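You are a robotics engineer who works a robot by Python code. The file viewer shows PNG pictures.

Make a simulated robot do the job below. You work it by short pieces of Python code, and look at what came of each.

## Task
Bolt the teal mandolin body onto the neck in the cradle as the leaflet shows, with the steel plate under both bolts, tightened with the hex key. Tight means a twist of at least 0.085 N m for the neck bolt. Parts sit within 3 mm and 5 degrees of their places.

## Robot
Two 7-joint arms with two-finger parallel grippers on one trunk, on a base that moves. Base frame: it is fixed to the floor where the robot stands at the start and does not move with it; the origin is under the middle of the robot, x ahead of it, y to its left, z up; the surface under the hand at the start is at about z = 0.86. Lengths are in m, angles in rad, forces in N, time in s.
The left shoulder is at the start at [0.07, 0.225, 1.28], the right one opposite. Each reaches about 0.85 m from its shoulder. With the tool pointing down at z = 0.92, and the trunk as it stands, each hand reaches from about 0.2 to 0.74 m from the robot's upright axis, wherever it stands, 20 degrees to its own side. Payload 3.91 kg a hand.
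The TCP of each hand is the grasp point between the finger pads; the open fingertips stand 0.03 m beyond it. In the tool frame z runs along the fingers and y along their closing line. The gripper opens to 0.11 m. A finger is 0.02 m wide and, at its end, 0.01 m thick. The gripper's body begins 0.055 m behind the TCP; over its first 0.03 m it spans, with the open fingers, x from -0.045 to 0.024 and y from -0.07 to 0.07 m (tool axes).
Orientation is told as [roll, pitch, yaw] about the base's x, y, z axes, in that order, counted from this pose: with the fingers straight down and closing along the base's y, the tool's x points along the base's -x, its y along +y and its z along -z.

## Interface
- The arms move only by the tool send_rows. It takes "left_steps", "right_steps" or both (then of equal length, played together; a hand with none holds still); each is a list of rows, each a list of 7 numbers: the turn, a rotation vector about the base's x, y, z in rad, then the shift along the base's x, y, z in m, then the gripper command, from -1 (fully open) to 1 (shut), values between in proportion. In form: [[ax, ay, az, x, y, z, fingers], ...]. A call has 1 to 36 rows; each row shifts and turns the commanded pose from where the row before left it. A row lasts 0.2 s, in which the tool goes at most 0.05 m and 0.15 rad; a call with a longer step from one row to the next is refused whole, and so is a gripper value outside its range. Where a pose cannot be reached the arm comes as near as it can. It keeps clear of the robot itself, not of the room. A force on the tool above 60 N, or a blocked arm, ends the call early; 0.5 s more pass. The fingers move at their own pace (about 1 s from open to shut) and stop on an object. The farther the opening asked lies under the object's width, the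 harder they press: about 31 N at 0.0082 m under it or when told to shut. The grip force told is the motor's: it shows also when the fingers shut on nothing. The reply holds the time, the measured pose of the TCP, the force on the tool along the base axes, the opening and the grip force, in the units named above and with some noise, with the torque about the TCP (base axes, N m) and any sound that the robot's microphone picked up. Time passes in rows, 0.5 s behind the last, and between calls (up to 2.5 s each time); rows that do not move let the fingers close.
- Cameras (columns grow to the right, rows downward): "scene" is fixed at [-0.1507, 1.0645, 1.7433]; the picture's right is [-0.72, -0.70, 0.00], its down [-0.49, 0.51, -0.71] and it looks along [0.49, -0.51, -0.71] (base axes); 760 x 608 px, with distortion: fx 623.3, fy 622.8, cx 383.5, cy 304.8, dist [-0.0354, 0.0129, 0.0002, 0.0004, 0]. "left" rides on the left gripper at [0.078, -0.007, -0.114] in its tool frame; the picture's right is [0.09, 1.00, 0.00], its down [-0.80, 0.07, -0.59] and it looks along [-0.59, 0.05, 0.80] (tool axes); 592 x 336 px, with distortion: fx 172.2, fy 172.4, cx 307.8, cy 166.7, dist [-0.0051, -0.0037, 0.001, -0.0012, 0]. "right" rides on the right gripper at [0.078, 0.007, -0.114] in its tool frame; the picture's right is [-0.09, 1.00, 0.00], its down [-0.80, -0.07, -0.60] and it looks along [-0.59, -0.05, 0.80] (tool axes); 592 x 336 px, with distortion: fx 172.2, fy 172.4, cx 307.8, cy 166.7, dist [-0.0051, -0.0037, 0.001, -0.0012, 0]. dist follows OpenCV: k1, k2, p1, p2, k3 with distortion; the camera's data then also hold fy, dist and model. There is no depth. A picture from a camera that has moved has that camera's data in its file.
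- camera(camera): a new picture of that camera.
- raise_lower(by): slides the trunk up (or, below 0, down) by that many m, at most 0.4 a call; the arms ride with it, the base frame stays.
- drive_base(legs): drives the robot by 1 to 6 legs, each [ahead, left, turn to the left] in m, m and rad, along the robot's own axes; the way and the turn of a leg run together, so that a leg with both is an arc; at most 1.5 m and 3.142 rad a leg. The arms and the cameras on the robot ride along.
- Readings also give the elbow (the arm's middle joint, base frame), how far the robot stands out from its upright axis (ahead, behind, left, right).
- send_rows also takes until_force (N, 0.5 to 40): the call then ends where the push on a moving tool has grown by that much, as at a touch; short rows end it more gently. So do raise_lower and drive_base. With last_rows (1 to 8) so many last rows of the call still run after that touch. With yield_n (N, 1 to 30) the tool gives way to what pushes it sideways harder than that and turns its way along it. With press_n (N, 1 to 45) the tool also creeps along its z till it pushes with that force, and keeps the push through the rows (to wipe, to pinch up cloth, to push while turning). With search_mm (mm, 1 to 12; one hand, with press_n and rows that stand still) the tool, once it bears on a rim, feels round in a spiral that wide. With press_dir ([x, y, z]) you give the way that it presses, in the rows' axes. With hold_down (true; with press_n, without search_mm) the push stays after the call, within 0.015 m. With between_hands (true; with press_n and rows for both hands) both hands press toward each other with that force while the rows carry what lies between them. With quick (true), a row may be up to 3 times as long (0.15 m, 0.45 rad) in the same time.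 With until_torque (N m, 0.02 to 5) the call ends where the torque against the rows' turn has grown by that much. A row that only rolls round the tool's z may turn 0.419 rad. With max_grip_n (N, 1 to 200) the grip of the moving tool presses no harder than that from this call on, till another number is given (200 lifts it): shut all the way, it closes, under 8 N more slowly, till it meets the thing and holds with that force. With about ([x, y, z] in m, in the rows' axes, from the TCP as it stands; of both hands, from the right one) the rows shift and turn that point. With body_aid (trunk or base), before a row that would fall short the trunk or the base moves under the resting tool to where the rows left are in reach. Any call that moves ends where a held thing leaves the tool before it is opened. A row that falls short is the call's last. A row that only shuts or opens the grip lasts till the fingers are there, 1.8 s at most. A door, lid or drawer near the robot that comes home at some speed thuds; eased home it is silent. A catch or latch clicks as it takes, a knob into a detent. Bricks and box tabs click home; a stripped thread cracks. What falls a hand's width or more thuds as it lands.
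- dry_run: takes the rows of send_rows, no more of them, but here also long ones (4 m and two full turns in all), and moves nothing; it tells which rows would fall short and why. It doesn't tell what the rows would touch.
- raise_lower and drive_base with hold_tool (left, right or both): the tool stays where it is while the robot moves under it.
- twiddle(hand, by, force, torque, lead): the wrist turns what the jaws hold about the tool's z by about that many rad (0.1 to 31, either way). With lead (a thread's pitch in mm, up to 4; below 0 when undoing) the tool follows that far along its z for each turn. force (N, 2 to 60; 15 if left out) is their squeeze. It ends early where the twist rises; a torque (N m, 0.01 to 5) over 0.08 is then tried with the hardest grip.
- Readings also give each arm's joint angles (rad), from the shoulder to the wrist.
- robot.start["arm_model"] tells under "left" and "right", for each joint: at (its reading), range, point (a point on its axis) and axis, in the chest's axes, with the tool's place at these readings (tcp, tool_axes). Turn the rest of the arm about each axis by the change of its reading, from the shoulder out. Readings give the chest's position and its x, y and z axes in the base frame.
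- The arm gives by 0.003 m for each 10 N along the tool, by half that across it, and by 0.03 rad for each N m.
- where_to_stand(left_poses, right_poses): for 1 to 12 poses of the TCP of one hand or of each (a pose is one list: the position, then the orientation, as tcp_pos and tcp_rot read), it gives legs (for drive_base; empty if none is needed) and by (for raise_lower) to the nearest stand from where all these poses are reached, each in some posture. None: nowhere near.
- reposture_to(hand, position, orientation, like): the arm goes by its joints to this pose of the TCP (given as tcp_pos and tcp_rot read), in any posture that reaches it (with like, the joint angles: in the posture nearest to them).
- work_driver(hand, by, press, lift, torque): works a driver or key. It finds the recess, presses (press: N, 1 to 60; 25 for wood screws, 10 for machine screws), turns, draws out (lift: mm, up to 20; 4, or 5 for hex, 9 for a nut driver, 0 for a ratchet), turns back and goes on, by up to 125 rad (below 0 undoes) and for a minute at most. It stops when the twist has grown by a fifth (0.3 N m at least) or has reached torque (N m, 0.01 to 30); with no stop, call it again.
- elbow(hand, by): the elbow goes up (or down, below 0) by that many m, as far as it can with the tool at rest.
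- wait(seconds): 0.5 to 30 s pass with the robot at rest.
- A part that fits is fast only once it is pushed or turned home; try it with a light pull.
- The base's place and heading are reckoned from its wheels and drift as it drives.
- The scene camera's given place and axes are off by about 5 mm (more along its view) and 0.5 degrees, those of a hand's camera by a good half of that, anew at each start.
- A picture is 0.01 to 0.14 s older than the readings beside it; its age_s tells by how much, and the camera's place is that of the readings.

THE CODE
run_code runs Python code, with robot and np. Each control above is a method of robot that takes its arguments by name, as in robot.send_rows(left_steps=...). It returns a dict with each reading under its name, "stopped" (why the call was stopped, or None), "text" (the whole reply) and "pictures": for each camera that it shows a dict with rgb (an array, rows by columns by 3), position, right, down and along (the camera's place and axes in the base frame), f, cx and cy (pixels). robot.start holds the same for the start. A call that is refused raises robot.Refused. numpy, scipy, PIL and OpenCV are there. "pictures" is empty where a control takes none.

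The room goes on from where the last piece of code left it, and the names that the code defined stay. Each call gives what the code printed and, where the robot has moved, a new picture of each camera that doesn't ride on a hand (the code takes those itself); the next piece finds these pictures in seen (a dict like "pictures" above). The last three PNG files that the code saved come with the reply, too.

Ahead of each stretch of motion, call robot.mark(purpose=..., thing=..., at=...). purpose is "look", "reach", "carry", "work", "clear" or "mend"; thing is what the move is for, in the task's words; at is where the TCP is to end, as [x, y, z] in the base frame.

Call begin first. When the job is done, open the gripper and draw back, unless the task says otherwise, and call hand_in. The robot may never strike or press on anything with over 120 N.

Request:
begin()

```text
The code runs in /workdir/runs/start0.
time: 0.0
left_tcp_pos: [0.3265, 0.4451, 1.1661]
left_tcp_rot: [-0.002, 0.001, 0.002]
left_contact_force: [0.2, 0.1, 0.2]
left_wrist_torque: [0.01, 0.0, 0.0]
left_opening: 0.1099
left_grasp_force: 0.0
left_joint angles: [0.365, 2.145, -0.211, 2.086, -1.463, 0.56, 1.951]
left_elbow: [0.0311, 0.4799, 1.434]
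right_tcp_pos: [0.4355, 0.0852, 1.1688]
right_tcp_rot: [-0.001, 0.0, -0.002]
right_contact_force: [0.0, 0.2, -0.8]
right_wrist_torque: [-0.01, 0.03, 0.03]
right_opening: 0.11
right_grasp_force: 0.1
right_joint angles: [2.436, -0.105, -2.08, 1.552, -0.955, 0.867, -3.002]
right_elbow: [0.27, -0.1734, 1.4992]
trunk travel left (down, up): [-0.775, 0.165]
robot x, y, heading: [0.0011, 0.0007, 0.003]
stands out: [0.482, 0.265, 0.559, 0.283]
chest position: [0.0055, 0.0026, 1.2781]
chest axes: [[1.0, 0.0, -0.003], [0.0, 1.0, -0.0024], [0.003, 0.0024, 1.0]]
at 0 s; pictures: scene
```

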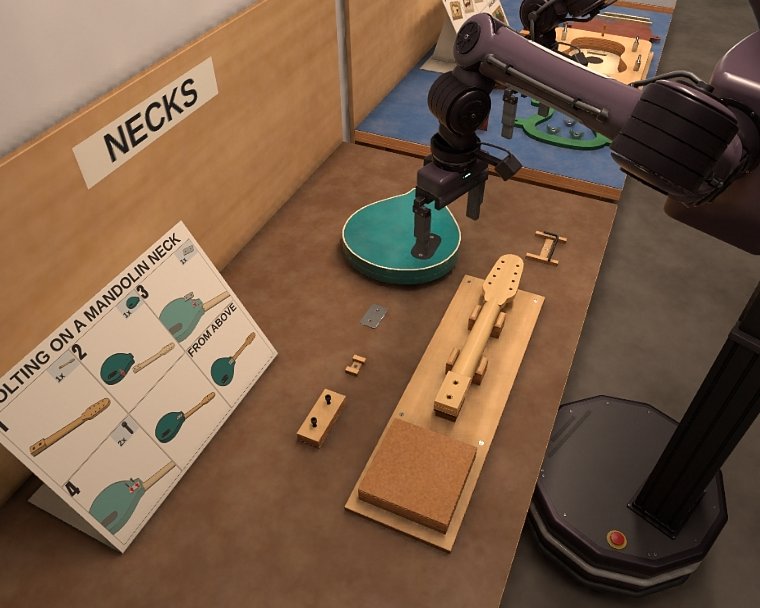

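```python
from PIL import Image
import cv2, json
print(robot.start.keys())
P={}
for c in ['scene','left','right']:
    r=robot.camera(camera=c); p=r['pictures'][c]; P[c]=p
    print(c,{k:v for k,v in p.items() if k!='rgb'})
def up(rgb,box,s,name):
    im=Image.fromarray(rgb).crop(box); im=im.resize((int(im.width*s),int(im.height*s)),Image.LANCZOS); im.save(name)
up(P['scene']['rgb'],(0,210,290,560),4,'leaf.png')
up(P['left']['rgb'],(0,0,592,336),2.5,'l.png')
up(P['right']['rgb'],(0,0,592,336),2.5,'r.png')
print(robot.start['arm_model'])
```

```text
dict_keys(['stopped', 'text', 'time', 'left_tcp_pos', 'left_tcp_rot', 'left_contact_force', 'left_wrist_torque', 'left_opening', 'left_grasp_force', 'left_joint angles', 'left_elbow', 'right_tcp_pos', 'right_tcp_rot', 'right_contact_force', 'right_wrist_torque', 'right_opening', 'right_grasp_force', 'right_joint angles', 'right_elbow', 'trunk travel left (down, up)', 'robot x, y, heading', 'stands out', 'chest position', 'chest axes', 'pictures', 'arm_model'])
scene {'position': array([-0.1507,  1.0645,  1.7433]), 'right': array([-0.7154, -0.6987,  0.    ]), 'down': array([-0.4944,  0.5062, -0.7066]), 'along': array([ 0.4937, -0.5055, -0.7076]), 'f': 623.3, 'cx': 383.5, 'cy': 304.8, 'fy': 622.8, 'dist': array([-0.0354,  0.0129,  0.0002,  0.0004,  0.    ]), 'model': 'radial', 'age_s': 0.093}
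left {'position': array([0.2471, 0.438 , 1.2789]), 'right': array([-0.0907,  0.9959, -0.0017]), 'down': array([0.8024, 0.0741, 0.5922]), 'along': array([ 0.5899,  0.0524, -0.8058]), 'f': 172.2, 'cx': 307.8, 'cy': 166.7, 'fy': 172.4, 'dist': array([-0.0051, -0.0037,  0.001 , -0.0012,  0.    ]), 'model': 'radial', 'age_s': 0.052}
right {'position': array([0.3577, 0.0925, 1.2828]), 'right': array([ 0.0879,  0.9961, -0.0016]), 'down': array([ 0.8024, -0.0699,  0.5926]), 'along': array([ 0.5902, -0.0533, -0.8055]), 'f': 172.2, 'cx': 307.8, 'cy': 166.7, 'fy': 172.4, 'dist': array([-0.0051, -0.0037,  0.001 , -0.0012,  0.    ]), 'model': 'radial', 'age_s': 0.034}
{'left': {'at': [0.36425, 2.14449, -0.21066, 2.08584, -1.46293, 0.56008, 1.95145], 'range': [[-1.15192, 2.96706], [-0.40143, 2.56563], [-2.56563, 2.56563], [0.03491, 2.51327], [-1.46608, 1.46608], [-2.00713, 2.00713], [-3.00197, 3.00197]], 'point': [[0.0662, 0.152, 0.0008], [0.0662, 0.222, 0.0009], [0.0486, 0.2974, 0.0467], [0.0272, 0.4758, 0.1572], [0.3028, 0.4019, 0.1431], [0.3179, 0.439, 0.0797], [0.3182, 0.4392, 0.0247]], 'axis': [[0.0, -1.0, -0.0024], [0.9333, -0.0008, 0.3591], [0.1949, -0.8387, -0.5085], [0.0998, 0.5327, -0.8404], [-0.3109, -0.7856, -0.5349], [-0.9289, 0.3703, -0.0038], [-0.0051, -0.0026, 1.0]], 'slides': [False, False, False, False, False, False, False], 'tcp': [0.3189, 0.4395, -0.1103], 'tool_axes': [[-1.0, -0.0014, -0.0051], [-0.0014, 1.0, 0.0026], [0.0051, 0.0026, -1.0]]}, 'right': {'at': [2.43578, -0.10559, -2.08113, 1.55177, -0.95417, 0.86725, -3.00266], 'range': [[-1.15192, 2.96706], [-0.40143, 2.56563], [-2.56563, 2.56563], [0.03491, 2.51327], [-1.46608, 1.46608], [-2.00713, 2.00713], [-3.00197, 3.00197]], 'point': [[0.0662, -0.158, 0.0], [0.0662, -0.228, -0.0001], [0.124, -0.2187, 0.0682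], [0.2653, -0.1796, 0.2199], [0.3708, 0.0702, 0.1299], [0.4277, 0.0783, 0.0817], [0.428, 0.0785, 0.0267]], 'axis': [[0.0, -1.0, -0.0024], [0.763, 0.0015, -0.6464], [0.6429, 0.1035, 0.759], [-0.699, 0.4845, 0.526], [0.6368, 0.087, 0.7661], [-0.1387, 0.9903, 0.0028], [0.0051, 0.0035, -1.0]], 'slides': [False, False, False, False, False, False, False], 'tcp': [0.4286, 0.079, -0.1083], 'tool_axes': [[-1.0, -0.0003, -0.0051], [-0.0003, 1.0, 0.0035], [0.0051, 0.0035, -1.0]]}}
at 0 s; pictures: leaf.png, l.png, r.png
```

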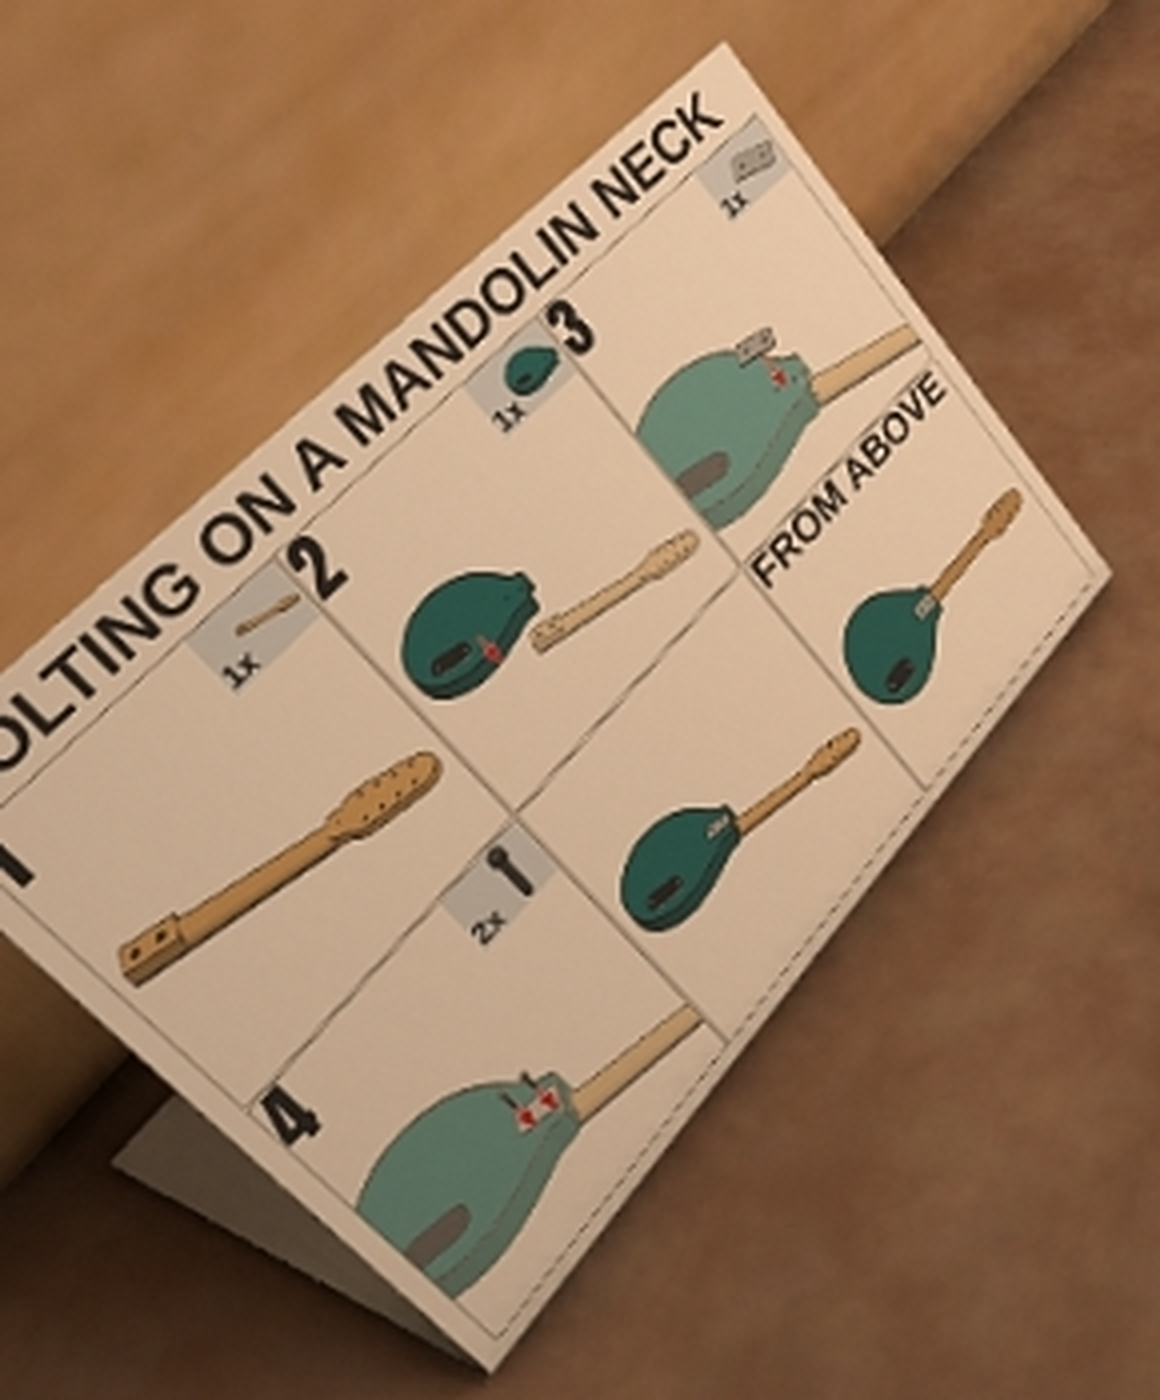

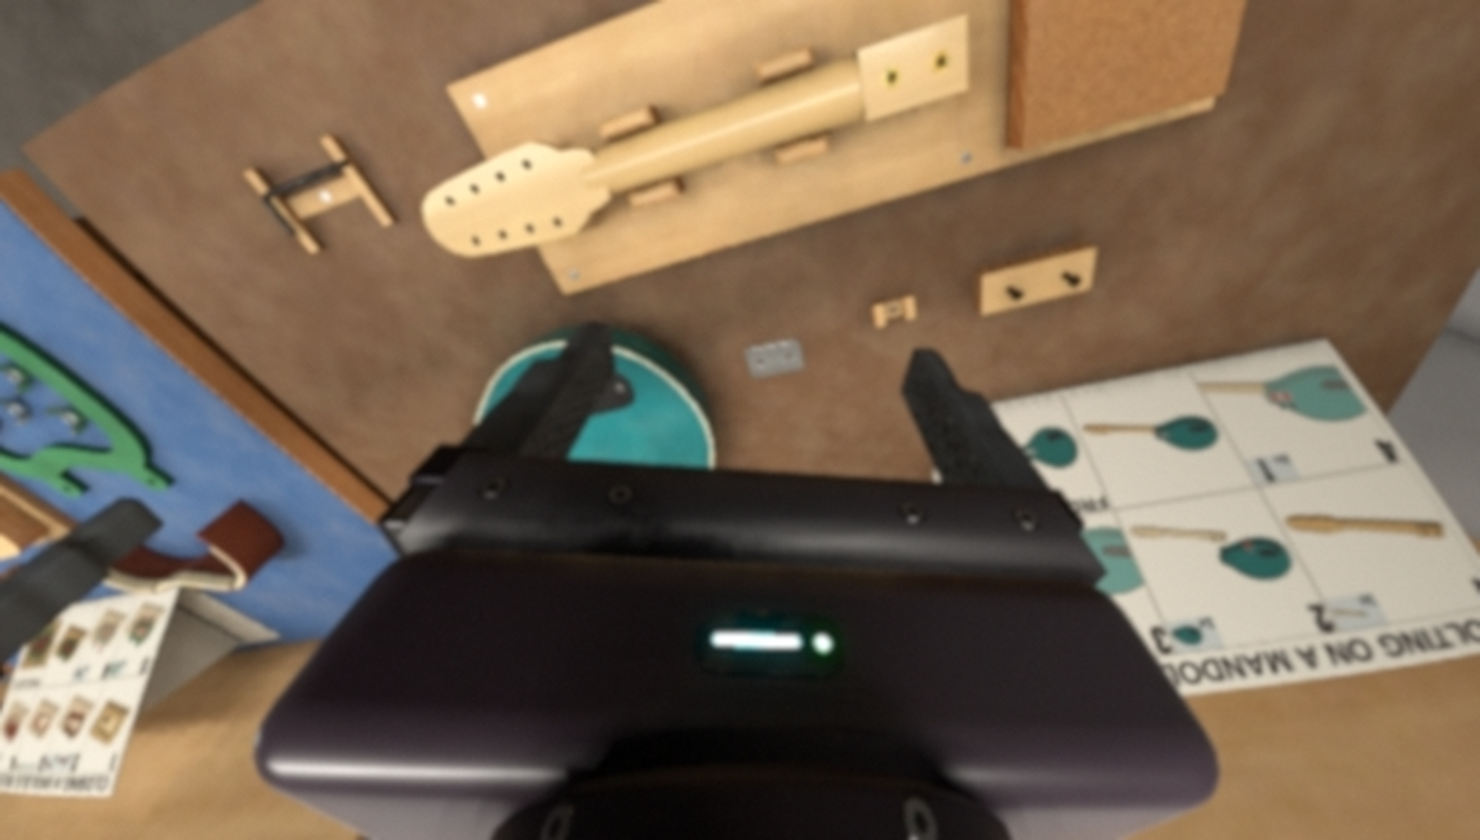

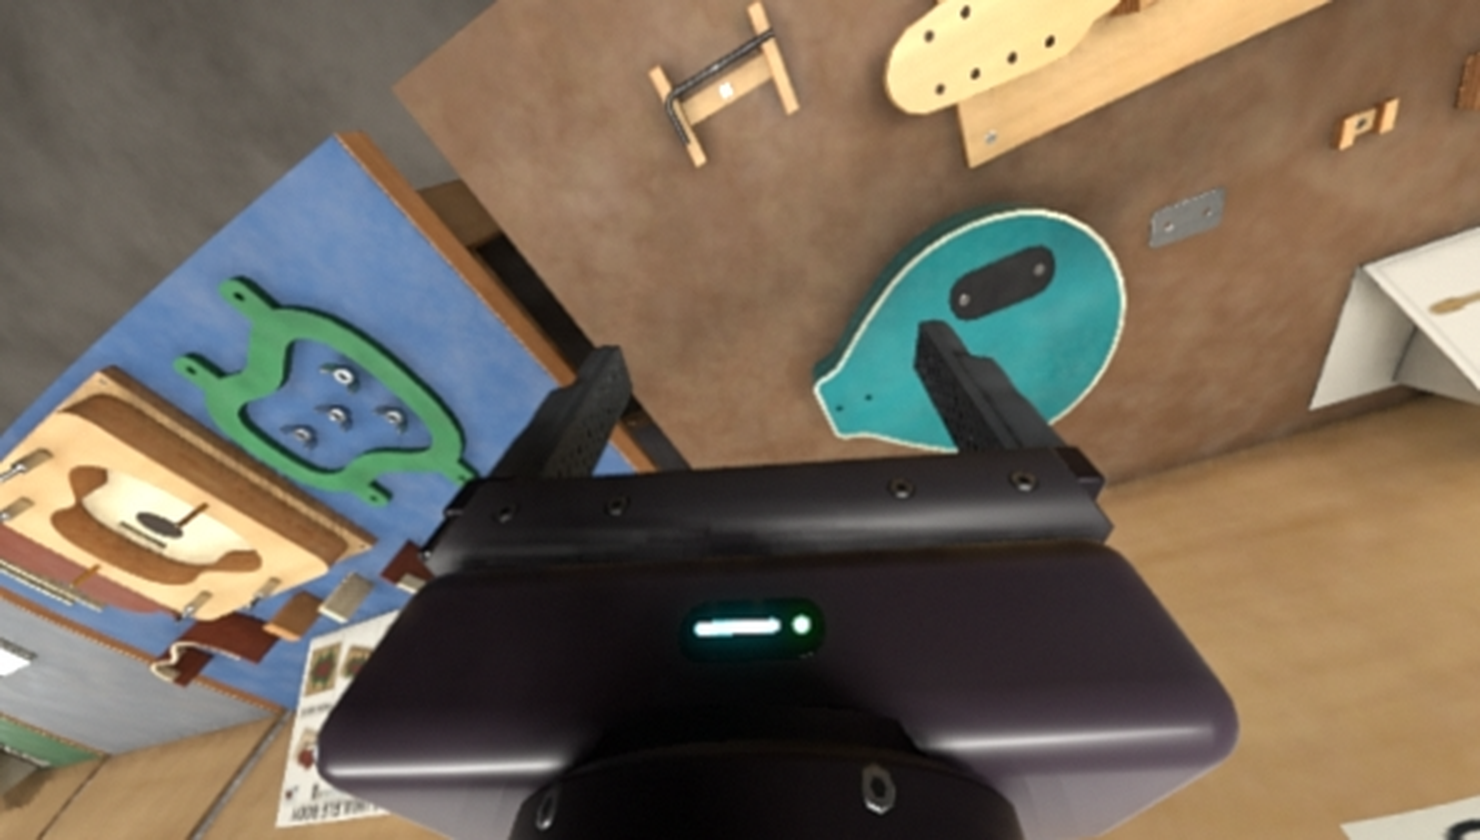

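```python
def grab(c,n=6):
    ps=[robot.camera(camera=c)['pictures'][c] for i in range(n)]
    p=dict(ps[-1]); p['rgb']=np.mean([q['rgb'].astype(float) for q in ps],0).round().astype(np.uint8)
    for k in ['position','right','down','along']:
        p[k]=np.mean([q[k] for q in ps],0)
    return p
S0=grab('scene',8);L0=grab('left',8);R0=grab('right',8)
up(S0['rgb'],(280,280,430,460),7,'a.png')
up(S0['rgb'],(330,170,590,330),5,'b.png')
up(S0['rgb'],(335,330,545,560),5,'c.png')
```

```text
at 0 s; pictures: a.png, b.png, c.png
```

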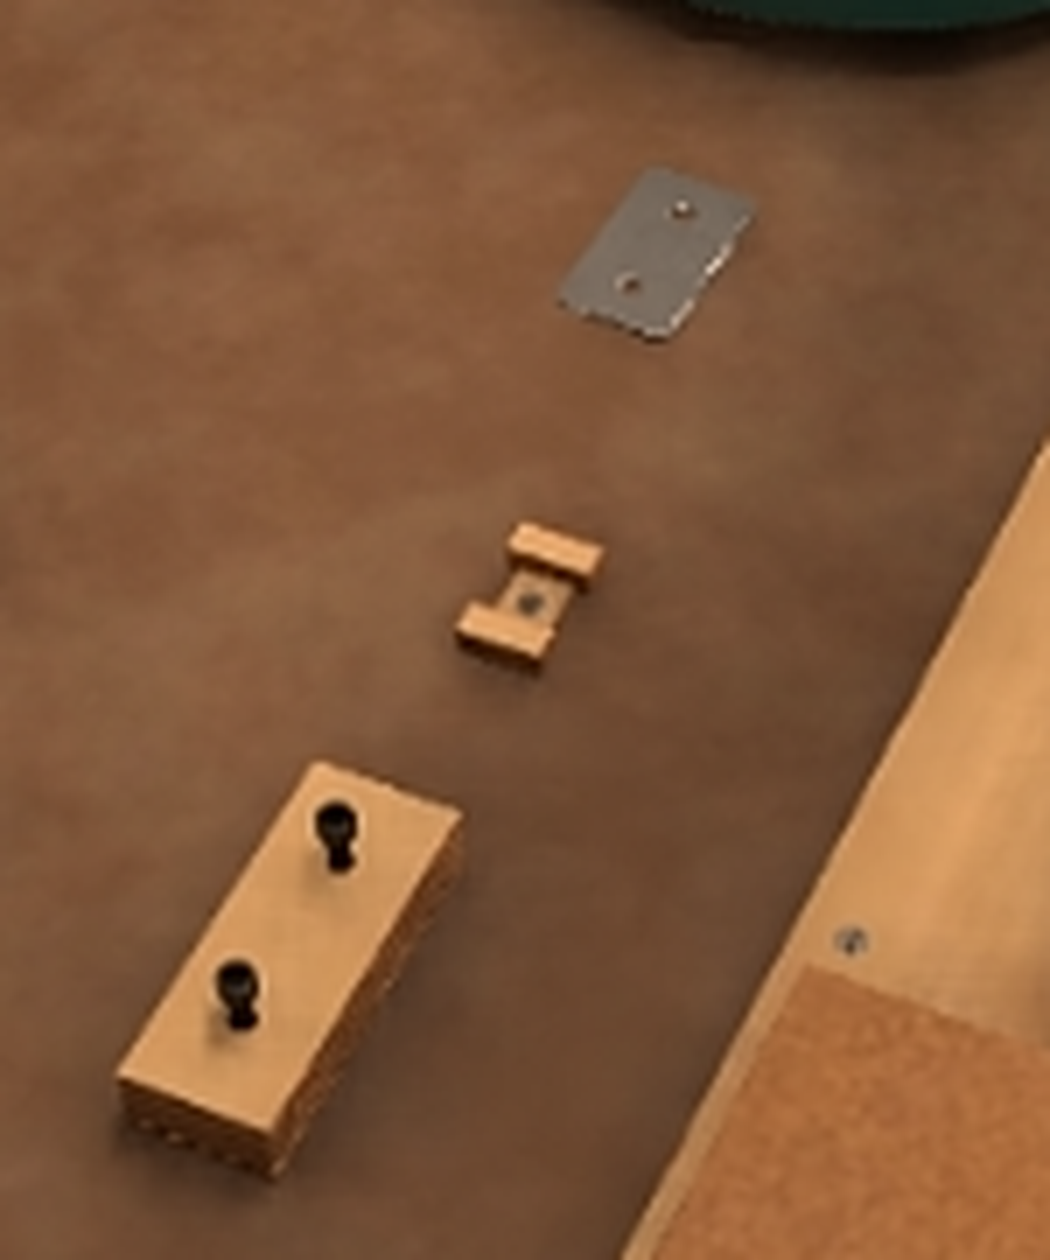

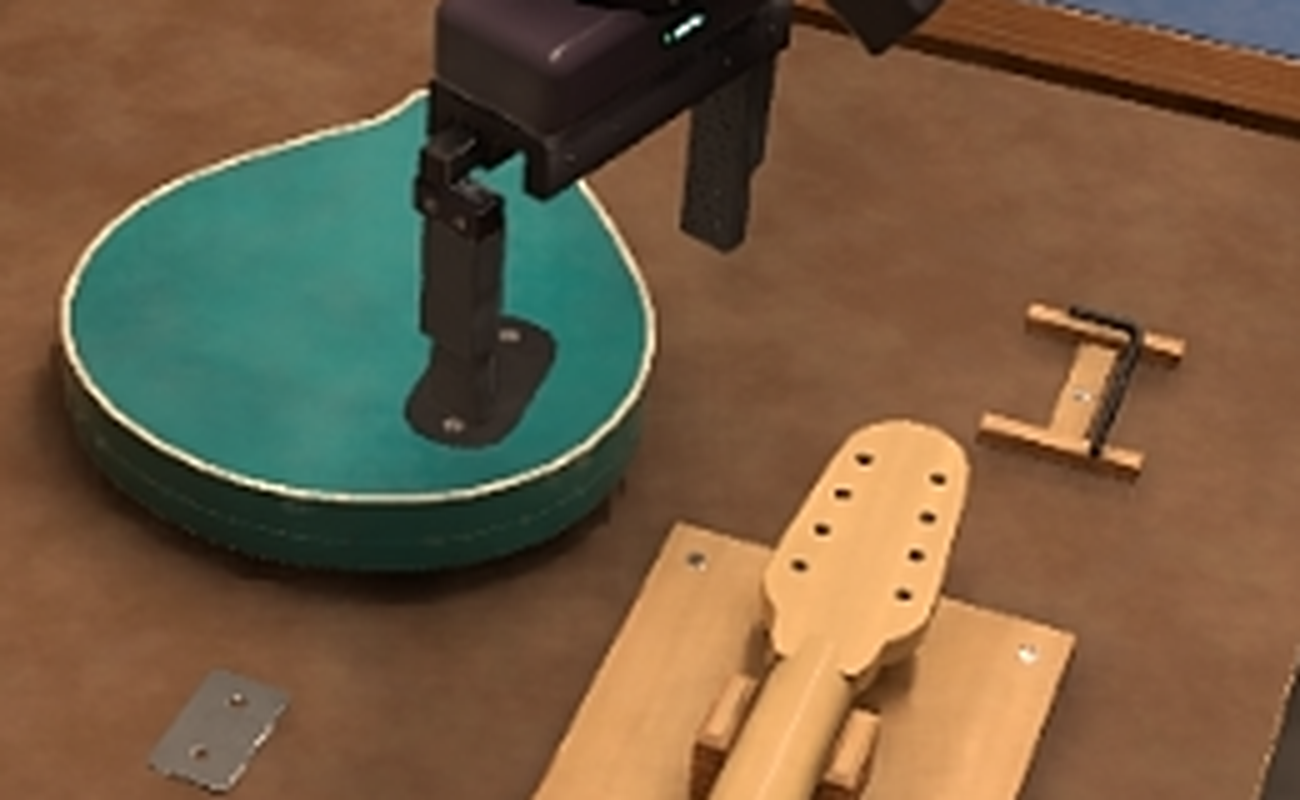

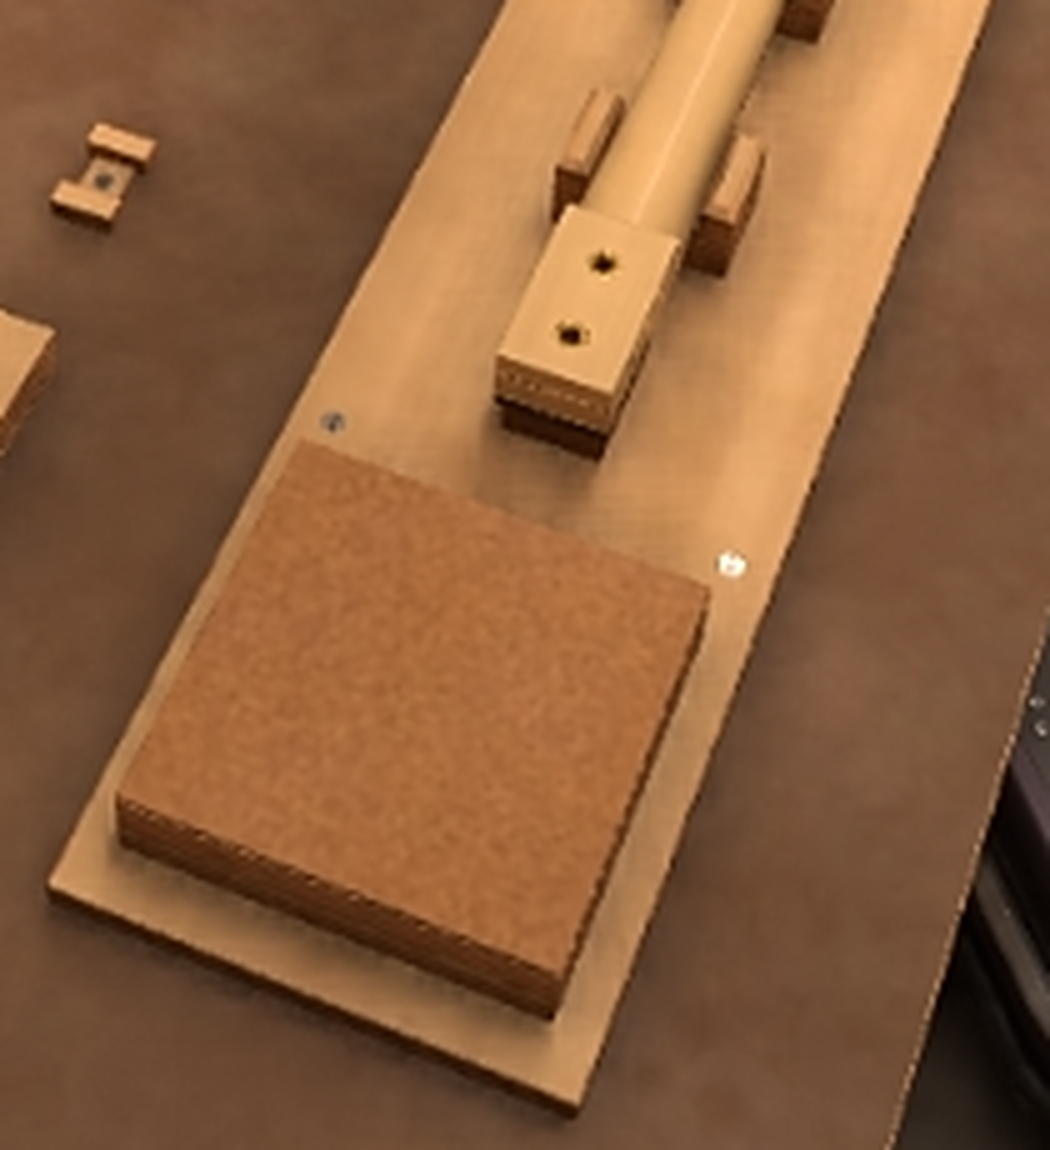

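```python
from scipy.spatial.transform import Rotation as Rot
from scipy.optimize import least_squares
np.set_printoptions(precision=4,suppress=True,linewidth=160)
def Rcam(p):
    M=np.array([p['right'],p['down'],p['along']],float)
    U,s,Vt=np.linalg.svd(M); return U@Vt
def Kc(p): return np.array([[p['f'],0,p['cx']],[0,p['fy'],p['cy']],[0,0,1.]])
def proj(p,X):
    X=np.atleast_2d(np.array(X,float)); c=(X-p['position'])@Rcam(p).T
    x=c[:,0]/c[:,2]; y=c[:,1]/c[:,2]; k1,k2,p1,p2,k3=p['dist']; r2=x*x+y*y
    f=1+k1*r2+k2*r2*r2+k3*r2**3
    xd=x*f+2*p1*x*y+p2*(r2+2*x*x); yd=y*f+p1*(r2+2*y*y)+2*p2*x*y
    return np.stack([p['f']*xd+p['cx'],p['fy']*yd+p['cy']],1)
def ray(p,uv):
    n=cv2.undistortPointsIter(np.array(uv,float).reshape(-1,1,2),Kc(p),np.array(p['dist'],float),None,None,(3,50,1e-9)).reshape(-1,2)
    d=np.c_[n,np.ones(len(n))]@Rcam(p); return d/np.linalg.norm(d,axis=1)[:,None]
def bp(p,uv,z):
    d=ray(p,uv); t=(z-p['position'][2])/d[:,2]; o=p['position']+d*t[:,None]
    return o[0] if len(o)==1 else o
def tri(obs):
    A=np.zeros((3,3));b=np.zeros(3)
    for p,uv in obs:
        d=ray(p,uv)[0]; M=np.eye(3)-np.outer(d,d); A+=M;b+=M@p['position']
    X=np.linalg.solve(A,b)
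    return X,[np.round(proj(p,X)[0]-uv,1) for p,uv in obs]
def ortho(p,cx,cy,z,w,h,res,name=None,grid=0.01):
    # picture: up=+x, left=+y
    nu=int(w/res);nv=int(h/res)
    Y=cy+w/2-(np.arange(nu)+.5)*res; X=cx+h/2-(np.arange(nv)+.5)*res
    YY,XX=np.meshgrid(Y,X)
    uv=proj(p,np.c_[XX.ravel(),YY.ravel(),np.full(XX.size,z)]).astype(np.float32)
    im=cv2.remap(p['rgb'],uv[:,0].reshape(nv,nu),uv[:,1].reshape(nv,nu),cv2.INTER_CUBIC)
    if grid:
        im=im.copy()
        for gx in np.arange(np.ceil((cx-h/2)/grid),(cx+h/2)/grid)*grid:
            v=int((cx+h/2-gx)/res); cv2.line(im,(0,v),(12,v),(255,255,0),1); cv2.putText(im,'%.3f'%gx,(14,v+4),0,0.4,(255,255,0),1)
            for gy in np.arange(np.ceil((cy-w/2)/grid),(cy+w/2)/grid)*grid:
                u=int((cy+w/2-gy)/res); cv2.circle(im,(u,v),1,(255,0,255),-1)
        for gy in np.arange(np.ceil((cy-w/2)/grid),(cy+w/2)/grid)*grid:
            u=int((cy+w/2-gy)/res); cv2.line(im,(u,0),(u,12),(255,255,0),1); cv2.putText(im,'%.3f'%gy,(u-18,24),0,0.4,(255,255,0),1)
    if name: Image.fromarray(im).save(name)
    return im
def zoom(p,box,s,name=None,pts=None,step=10,gain=1.0):
    x0,y0,x1,y1=box
    M=np.array([[1/s,0,x0],[0,1/s,y0]])
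    im=cv2.warpAffine(p['rgb'],M,(int((x1-x0)*s),int((y1-y0)*s)),flags=cv2.INTER_CUBIC|cv2.WARP_INVERSE_MAP)
    if gain!=1: im=(255*(im/255.)**(1/gain)).astype(np.uint8)
    for u in range(int(np.ceil(x0/step)*step),int(x1),step):
        cv2.line(im,(int((u-x0)*s),0),(int((u-x0)*s),8),(255,255,0),1); cv2.putText(im,str(u),(int((u-x0)*s)-12,20),0,0.4,(255,255,0),1)
    for v in range(int(np.ceil(y0/step)*step),int(y1),step):
        cv2.line(im,(0,int((v-y0)*s)),(8,int((v-y0)*s)),(255,255,0),1); cv2.putText(im,str(v),(10,int((v-y0)*s)+4),0,0.4,(255,255,0),1)
    if pts is not None:
        for q in np.atleast_2d(pts): cv2.circle(im,(int(round((q[0]-x0)*s)),int(round((q[1]-y0)*s))),2,(255,0,0),-1)
    if name: Image.fromarray(im).save(name)
    return im
ortho(S0,0.47,0.3,0.86,1.1,0.8,0.0008,'a.png',0.05)
zoom(R0,(240,0,500,190),5,'b.png')
zoom(L0,(280,0,460,160),7,'c.png')
```

```text
at 0 s; pictures: a.png, b.png, c.png
```

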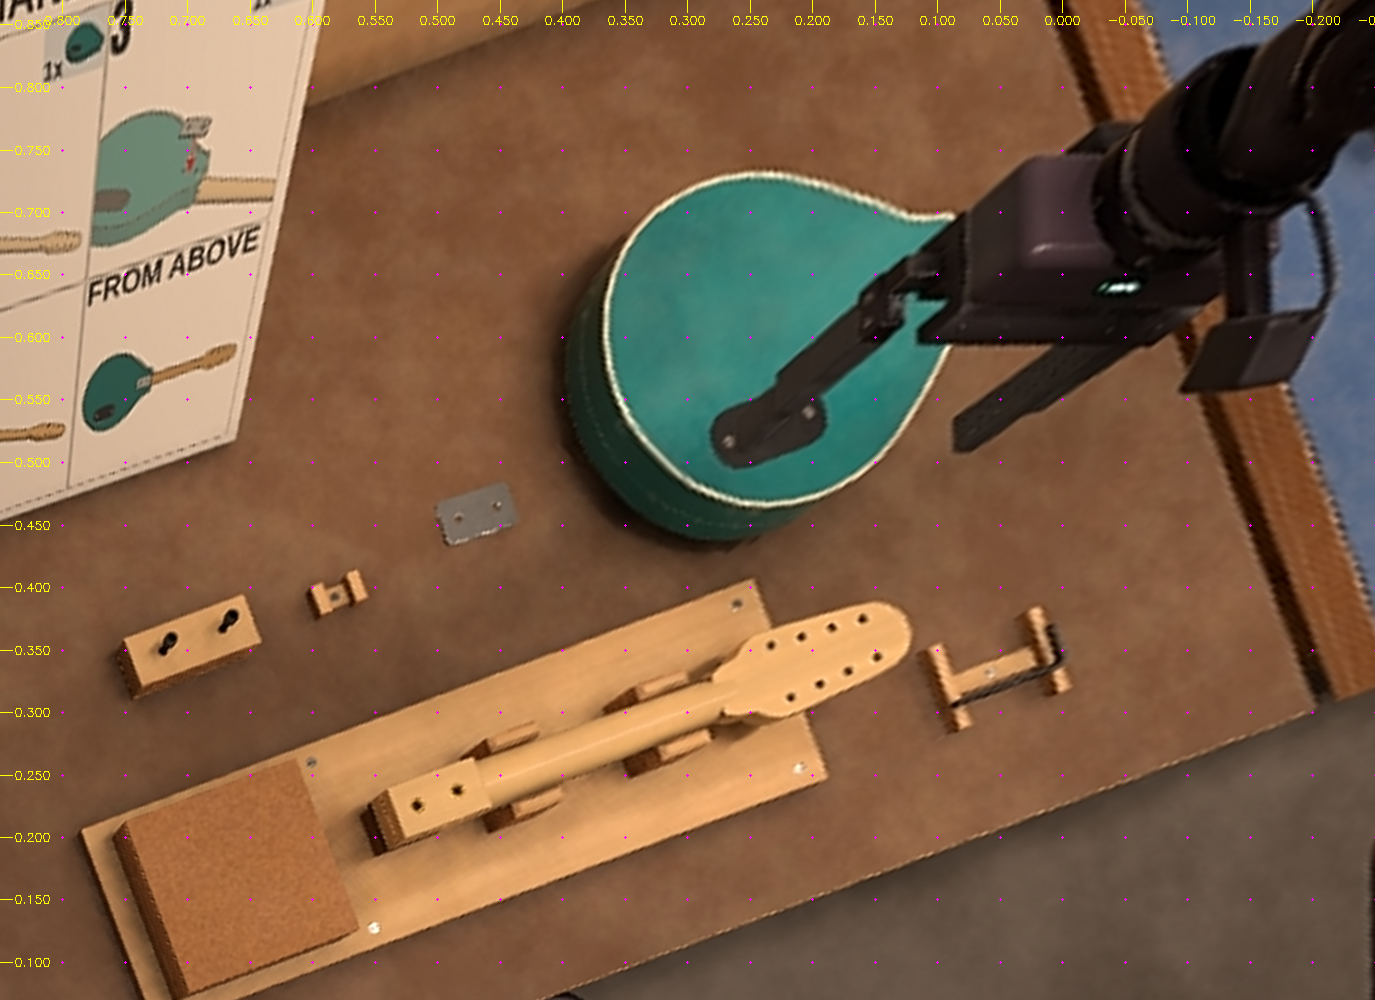

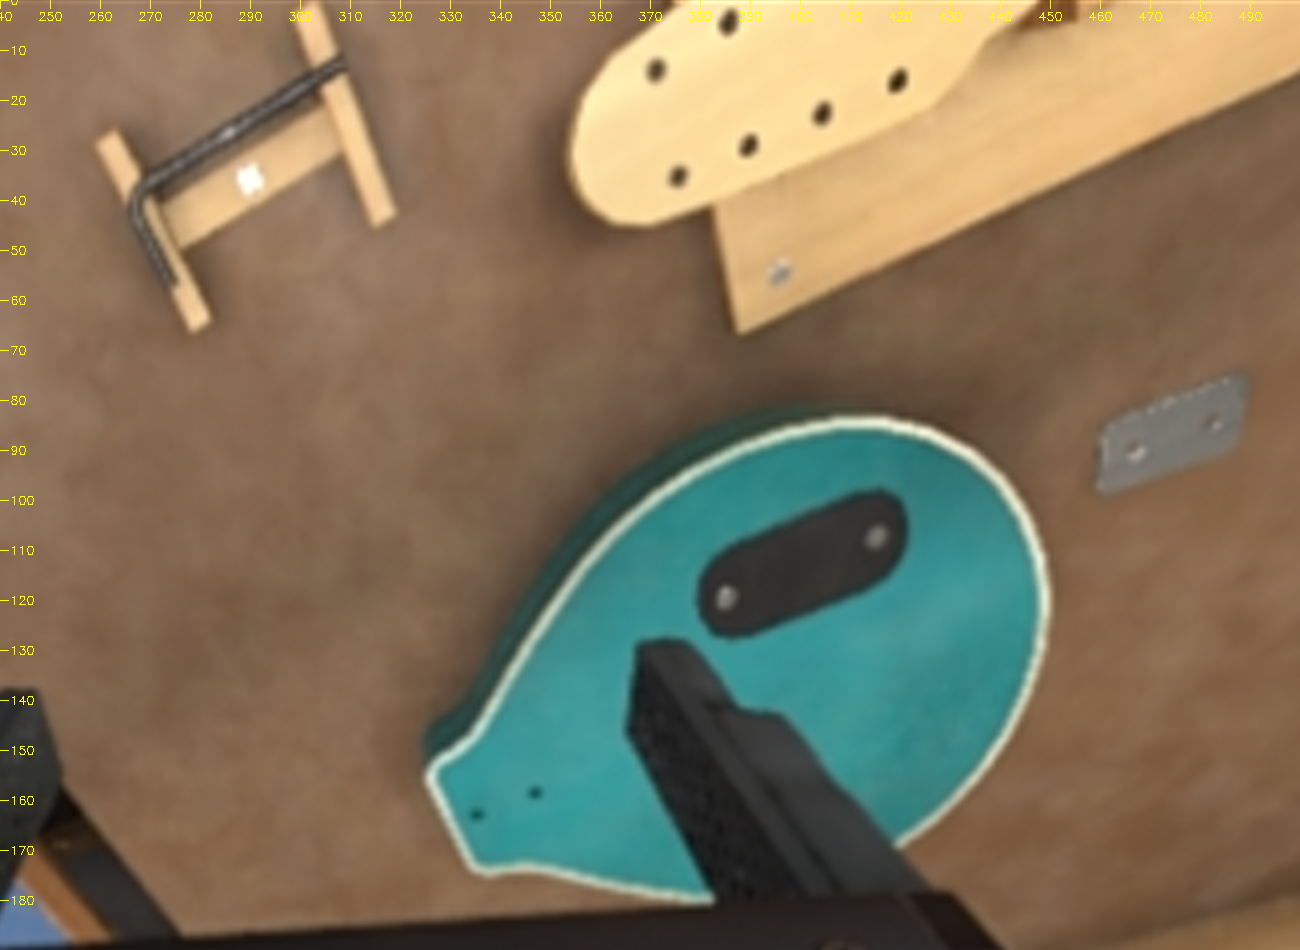

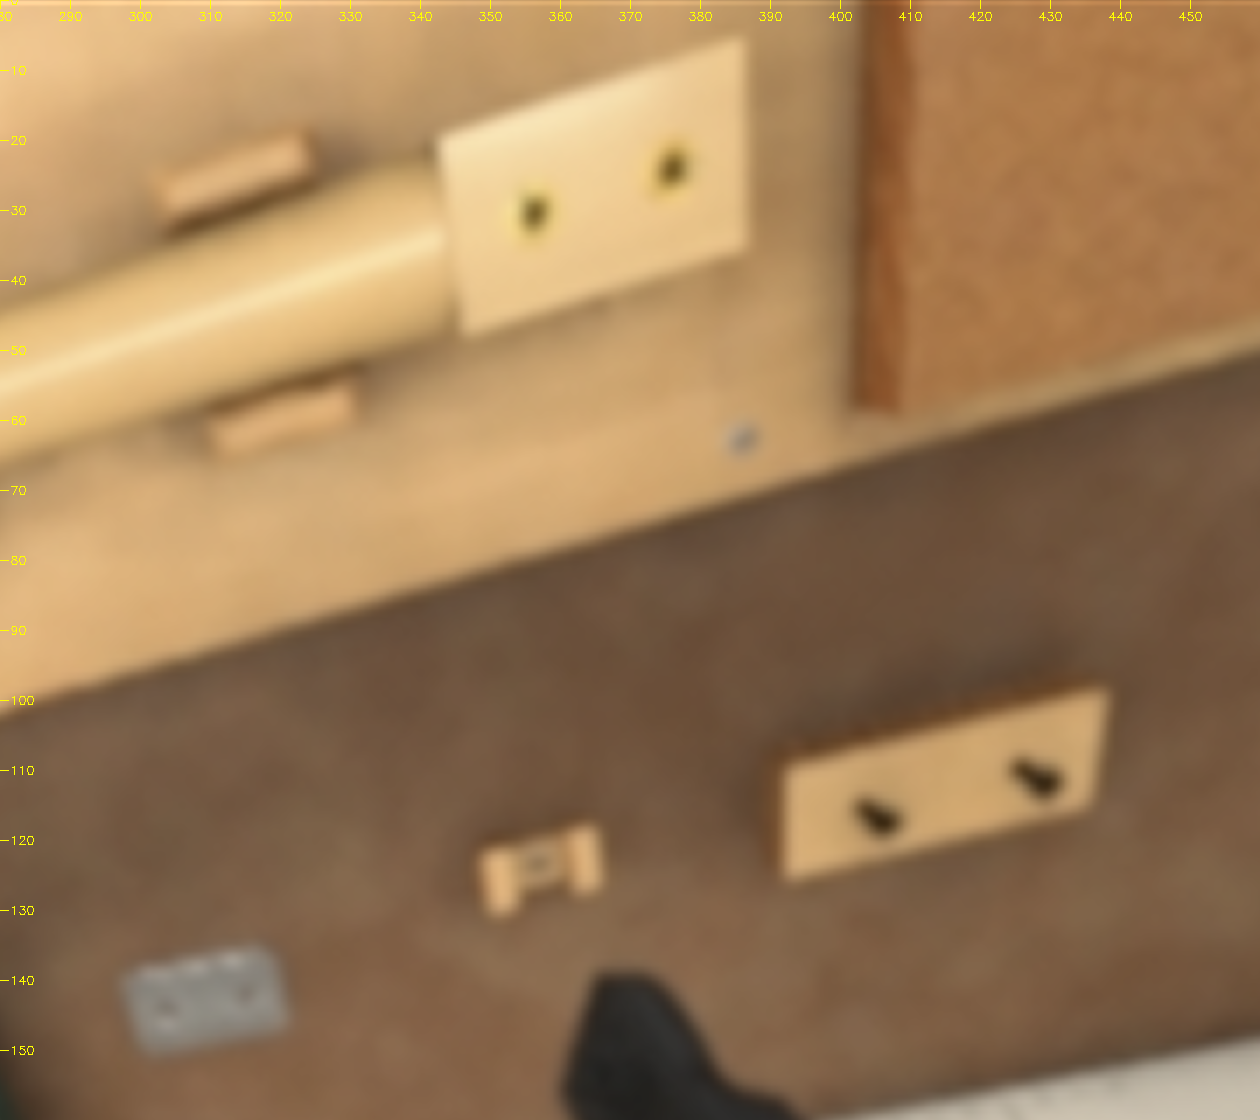

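```python
def blob(p,uv,r=3,dark=True,ch=None,it=3):
    g=p['rgb'].astype(float); g=g.mean(2) if ch is None else g[:,:,ch]
    u,v=uv
    for i in range(it):
        x0,y0=int(round(u)),int(round(v)); R=int(np.ceil(r))+1
        yy,xx=np.mgrid[max(y0-R,0):y0+R+1,x0-R:x0+R+1]; w=g[yy,xx]; d=np.hypot(xx-u,yy-v)
        bg=np.median(w[(d>r-0.5)&(d<r+1)])
        w=(bg-w) if dark else (w-bg)
        w=np.clip(w-0.25*w[d<r].max(),0,None)*(d<r)
        u,v=(w*xx).sum()/w.sum(),(w*yy).sum()/w.sum()
    return np.array([u,v])
def sb(u,v): return (330+(u+.5)/5-.5,170+(v+.5)/5-.5)
def sc(u,v): return (335+(u+.5)/5-.5,330+(v+.5)/5-.5)
def sa(u,v): return (280+(u+.5)/7-.5,280+(v+.5)/7-.5)
def l25(u,v): return ((u+.5)/2.5-.5,(v+.5)/2.5-.5)
F={}
F['n_far']=[(S0,blob(S0,sc(603,263))),(L0,blob(L0,(356.3,30.3),4))]
F['n_near']=[(S0,blob(S0,sc(571,335))),(L0,blob(L0,(376,24),4))]
F['h1']=[(S0,blob(S0,sb(863,459))),(L0,blob(L0,l25(476,240))),(R0,blob(R0,(375.7,35.2)))]
F['h2']=[(S0,blob(S0,sb(842,493))),(L0,blob(L0,l25(503,235))),(R0,blob(R0,(389.8,29)))]
F['h3']=[(S0,blob(S0,sb(821,529))),(L0,blob(L0,l25(530,228))),(R0,blob(R0,(404.5,22.6)))]
F['h4']=[(S0,blob(S0,sb(799,566))),(L0,blob(L0,l25(557,222))),(R0,blob(R0,(419.5,16)))]
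F['h5']=[(S0,blob(S0,sb(938,479))),(L0,blob(L0,l25(450,201))),(R0,blob(R0,(371.2,14)))]
F['scrA']=[(S0,blob(S0,sb(696,559),ch=0)),(L0,blob(L0,l25(573,275),ch=0)),(R0,blob(R0,(396,54.6),ch=0))]
F['scrB']=[(S0,blob(S0,sc(333,422),ch=0)),(L0,blob(L0,(386,62.7),4,ch=0))]
F['scrKey']=[(S0,sb(1081,396)),(L0,l25(325,197)),(R0,(290,35.6))]
F['scrRest']=[(S0,sa(531,602)),(L0,(356.6,123.3)),(R0,l25(1362,123))]
F['pl1']=[(S0,sa(682,209)),(L0,(303.6,143.6)),(R0,(467,90))]
F['pl2']=[(S0,sa(628,284)),(L0,(315,141.8)),(R0,(482.6,84.5))]
F['cov1']=[(S0,blob(S0,sb(453,425),dark=False)),(L0,blob(L0,l25(620,387),dark=False)),(R0,blob(R0,(415.4,107.4),dark=False))]
F['cov2']=[(S0,blob(S0,sb(510,335),dark=False)),(R0,blob(R0,(385.2,119.4),dark=False))]
F['b1']=[(S0,sa(337,820)),(L0,(406.3,117.3))]
F['b2']=[(S0,sa(237,978)),(L0,(429.2,111.7))]
F['blk1']=[(S0,sa(316,760)),(L0,(392,126))]
F['blk2']=[(S0,sa(463,811)),(L0,(392,109.3))]
F['blk3']=[(S0,sa(270,1131)),(L0,(438.4,98))]
F['blk4']=[(S0,sa(117,1075)),(L0,(436,115.3))]
F['heel1']=[(S0,sc(568,205)),(L0,(346.3,48))]
F['heel2']=[(S0,sc(680,240)),(L0,(342.3,19.3))]
F['heel3']=[(S0,sc(613,394)),(L0,(386.4,5))]
F['heel4']=[(S0,sc(497,354)),(L0,(386.7,34.8))]
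F['cork1']=[(S0,sc(299,438)),(L0,(408.6,59.5))]
F['brd1']=[(S0,sb(678,521)),(L0,l25(565,295)),(R0,(387.5,67))]
F['keytip']=[(S0,sb(1095,455)),(L0,l25(349,166)),(R0,(309,12.3))]
F['keyshort']=[(S0,sb(1071,312)),(L0,l25(300,238)),(R0,(275,57))]
F['keybend']=[(S0,sb(1136,331)),(L0,l25(270,199)),(R0,(267.3,39.3))]
for k,o in F.items():
    X,e=tri(o); print(k,X,e)
```

```text
n_far [0.2212 0.5166 0.9063] [array([-2.6, -0.6]), array([-0.7, -3. ])]
n_near [0.2097 0.5473 0.9066] [array([-2.6, -0.7]), array([-0.6, -3.1])]
h1 [0.356  0.207  0.9079] [array([-3.3, -2.6]), array([ 0.9, -2.1]), array([-1.7, -2.7])]
h2 [0.3495 0.2301 0.9077] [array([-3.2, -2.6]), array([ 0.9, -2.1]), array([-1.7, -2.6])]
h3 [0.3426 0.2532 0.9076] [array([-3.4, -2.7]), array([ 0.9, -2.2]), array([-1.7, -2.8])]
h4 [0.3359 0.2763 0.9077] [array([-3.3, -2.7]), array([ 0.9, -2.1]), array([-1.7, -2.7])]
h5 [0.327  0.1959 0.9075] [array([-3.3, -2.5]), array([ 1. , -2.4]), array([-1.9, -2.7])]
scrA [0.3926 0.2657 0.8681] [array([-3.4, -2.8]), array([ 0.6, -2.1]), array([-1.3, -2.1])]
scrB [0.2645 0.6027 0.8606] [array([-2.7, -1.2]), array([-0.4, -2.7])]
scrKey [0.3429 0.054  0.8577] [array([-3.4, -2.4]), array([ 1.2, -2.6]), array([-2.2, -2.1])]
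scrRest [0.4027 0.579  0.8583] [array([-2.8, -3.1]), array([ 1. , -1.2]), array([-1.7, -2. ])]
pl1 [0.4752 0.4484 0.8584] [array([-2.1, -2.7]), array([ 0.7, -0.6]), array([-1.1, -2.1])]
pl2 [0.4661 0.4793 0.858 ] [array([-2.3, -3. ]), array([ 0.8, -0.9]), array([-1.3, -1.9])]
cov1 [0.4882 0.309  0.9109] [array([-2.3, -3. ]), array([ 0.6, -1.4]), array([-0.8, -1.9])]
cov2 [0.5087 0.2497 0.9095] [array([-2.1, -1.8]), array([-0.6, -2.6])]
b1 [0.3649 0.6771 0.8883] [array([-2.1, -1.7]), array([-0.1, -2. ])]
b2 [0.3476 0.7242 0.8879] [array([-2.1, -1.6]), array([-0. , -1.9])]
blk1 [0.3938 0.6606 0.8717] [array([-2.5, -2.1]), array([-0.1, -2.4])]
blk2 [0.3549 0.6458 0.8709] [array([-2.2, -1.5]), array([-0.1, -2. ])]
blk3 [0.3194 0.7409 0.8721] [array([-2.4, -1.6]), array([-0. , -2.2])]
blk4 [0.3573 0.7558 0.8725] [array([-2.6, -2.1]), array([-0. , -2.3])]
heel1 [0.2469 0.5048 0.9057] [array([-2.8, -0.8]), array([-0.8, -3. ])]
heel2 [0.2091 0.4898 0.9052] [array([-2.5, -0.4]), array([-0.9, -3. ])]
heel3 [0.1845 0.5561 0.9069] [array([-2.8, -0.6]), array([-0.6, -3.5])]
heel4 [0.2219 0.57   0.9072] [array([-2.6, -0.8]), array([-0.5, -3. ])]
cork1 [0.2536 0.6311 0.8916] [array([-2.6, -1.2]), array([-0.2, -2.7])]
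brd1 [0.4126 0.2524 0.8678] [array([-3.4, -2.8]), array([ 0.3, -2. ]), array([-1.1, -2.1])]
keytip [0.3128 0.0938 0.8664] [array([-4.2, -2.6]), array([ 0.6, -3.8]), array([-2.5, -2. ])]
keyshort [0.3761 0.0192 0.8665] [array([-4.3, -2.2]), array([-0.4, -3.6]), array([-1.9, -1.5])]
keybend [0.3457 0.0099 0.8661] [array([-3.7, -1.8]), array([ 0.1, -3. ]), array([-2.2, -1.6])]
at 0 s; pictures: none, as the robot has not moved
```

```python
from scipy.sparse import lil_matrix
for p,n in [(S0,'scene'),(L0,'left'),(R0,'right')]: p['cam']=n; p['stand']=0
CAL={'scene':np.zeros(6),'left':np.zeros(6),'right':np.zeros(6)}
def cor(p,cal=None):
    c=(cal or CAL)[p['cam']]; R=Rcam(p); q=dict(p)
    q['position']=p['position']+c[:3]@R
    R2=Rot.from_rotvec(c[3:]).as_matrix()@R
    q['right'],q['down'],q['along']=R2
    return q
SIG={'scene':np.array([.005,.005,.008,.009,.009,.009]),'left':np.array([.003,.003,.004,.005,.005,.005]),'right':np.array([.003,.003,.004,.005,.005,.005])}
good=['n_far','n_near','h1','h2','h3','h4','h5','scrA','scrB','cov1','cov2']
def ba0():
    names=[k for k in F if not k.startswith('key')]
    X0=np.array([tri(F[k])[0] for k in names])
    def res(v):
        cal={c:v[6*i:6*i+6] for i,c in enumerate(CAL)}; X=v[18:].reshape(-1,3); r=[]
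        cs={id(p):cor(p,cal) for p in (S0,L0,R0)}
        for k,x in zip(names,X):
            for p,uv in F[k]: r+=list((proj(cs[id(p)],x)[0]-uv)/(0.2 if k in good else 0.5))
        for c in cal: r+=list(cal[c]/SIG[c])
        d=dict(zip(names,X))
        for a,b in [('scrA','scrB'),('pl1','pl2'),('h1','h4'),('h1','h5'),('n_far','n_near'),('scrKey','scrRest')]: r.append((d[a][2]-d[b][2])/0.0004)
        return np.array(r)
    s=least_squares(res,np.r_[np.zeros(18),X0.ravel()],x_scale=0.001)
    for i,c in enumerate(CAL): CAL[c]=s.x[6*i:6*i+6]
    print(s.cost,CAL)
ba0()
def T(k): return tri([(cor(p),uv) for p,uv in F[k]])
for k in F: print(k,*T(k))
ortho(cor(R0),0.58,0.24,0.912,0.40,0.34,0.0003,'a.png',0.02)
ortho(cor(S0),0.58,0.24,0.912,0.40,0.34,0.0003,'b.png',0.02)
zoom(S0,(335,225,470,300),10,'c.png',gain=1.8)
```

```text
12.474728374466888 {'scene': array([-0.0032,  0.0001,  0.007 , -0.0063,  0.0036,  0.0004]), 'left': array([ 0.0017, -0.0007, -0.0005, -0.0002, -0.0015, -0.0009]), 'right': array([-0.002 ,  0.0004, -0.0016,  0.0009,  0.0012,  0.0039])}
n_far [0.2245 0.519  0.9159] [array([0., 0.]), array([0., 0.])]
n_near [0.2132 0.5492 0.9157] [array([0., 0.]), array([0. , 0.1])]
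h1 [0.359  0.2072 0.9089] [array([ 0., -0.]), array([0.1, 0. ]), array([-0. , -0.1])]
h2 [0.3524 0.2304 0.9088] [array([0.1, 0. ]), array([0. , 0.1]), array([0., 0.])]
h3 [0.3454 0.2535 0.9087] [array([-0.1, -0. ]), array([ 0., -0.]), array([-0. , -0.1])]
h4 [0.3387 0.2767 0.909 ] [array([-0.,  0.]), array([-0.,  0.]), array([ 0., -0.])]
h5 [0.33   0.1962 0.909 ] [array([ 0.1, -0. ]), array([ 0.1, -0. ]), array([-0. ,  0.1])]
scrA [0.3956 0.266  0.8689] [array([-0.3, -0. ]), array([-0.2, -0.3]), array([0., 0.])]
scrB [0.2672 0.6039 0.8693] [array([-0.1, -0.1]), array([-0. , -0.1])]
scrKey [0.3463 0.0544 0.86  ] [array([-0.1, -0.2]), array([ 0.1, -0.3]), array([-0. ,  0.1])]
scrRest [0.4045 0.5794 0.8602] [array([ 0.1, -0. ]), array([0.1, 0.1]), array([-0.1, -0. ])]
pl1 [0.4778 0.4492 0.8592] [array([0.4, 0.5]), array([0. , 0.7]), array([-0. , -0.3])]
pl2 [0.4685 0.4802 0.859 ] [array([0.3, 0.2]), array([0.1, 0.4]), array([-0.1, -0.2])]
cov1 [0.4918 0.3095 0.9107] [array([0.2, 0. ]), array([0.1, 0.1]), array([-0.1, -0. ])]
cov2 [0.5141 0.2494 0.9108] [array([0.1, 0.1]), array([0. , 0.1])]
b1 [0.3668 0.6779 0.8948] [array([0.2, 0.1]), array([0. , 0.2])]
b2 [0.3495 0.7245 0.8945] [array([0.2, 0.2]), array([0. , 0.2])]
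blk1 [0.3954 0.6617 0.8783] [array([-0.3, -0.3]), array([-0. , -0.3])]
blk2 [0.3568 0.6468 0.8781] [array([0.2, 0.1]), array([0. , 0.2])]
blk3 [0.3215 0.7409 0.8791] [array([0., 0.]), array([0., 0.])]
blk4 [0.3591 0.7558 0.8791] [array([-0.3, -0.2]), array([-0. , -0.3])]
heel1 [0.2498 0.5075 0.9153] [array([-0.1, -0. ]), array([-0. , -0.1])]
heel2 [0.2126 0.4928 0.9155] [array([0., 0.]), array([0. , 0.1])]
heel3 [0.1885 0.5577 0.9159] [array([-0.2, -0. ]), array([-0. , -0.2])]
heel4 [0.2253 0.5715 0.9158] [array([0.1, 0. ]), array([0. , 0.1])]
cork1 [0.2564 0.6319 0.8994] [array([0., 0.]), array([0., 0.])]
brd1 [0.4158 0.2526 0.8684] [array([-0.4,  0. ]), array([-0.4, -0.3]), array([ 0.1, -0. ])]
keytip [0.3161 0.0943 0.8688] [array([-0.8, -0.4]), array([-0.5, -1.3]), array([-0.2,  0.5])]
keyshort [0.3796 0.0194 0.8684] [array([-1. ,  0.1]), array([-1.4, -1.3]), array([0.1, 0.6])]
keybend [0.3491 0.0106 0.8688] [array([-0.3,  0.3]), array([-1. , -0.5]), array([0.2, 0.5])]
at 0 s; pictures: a.png, b.png, c.png
```

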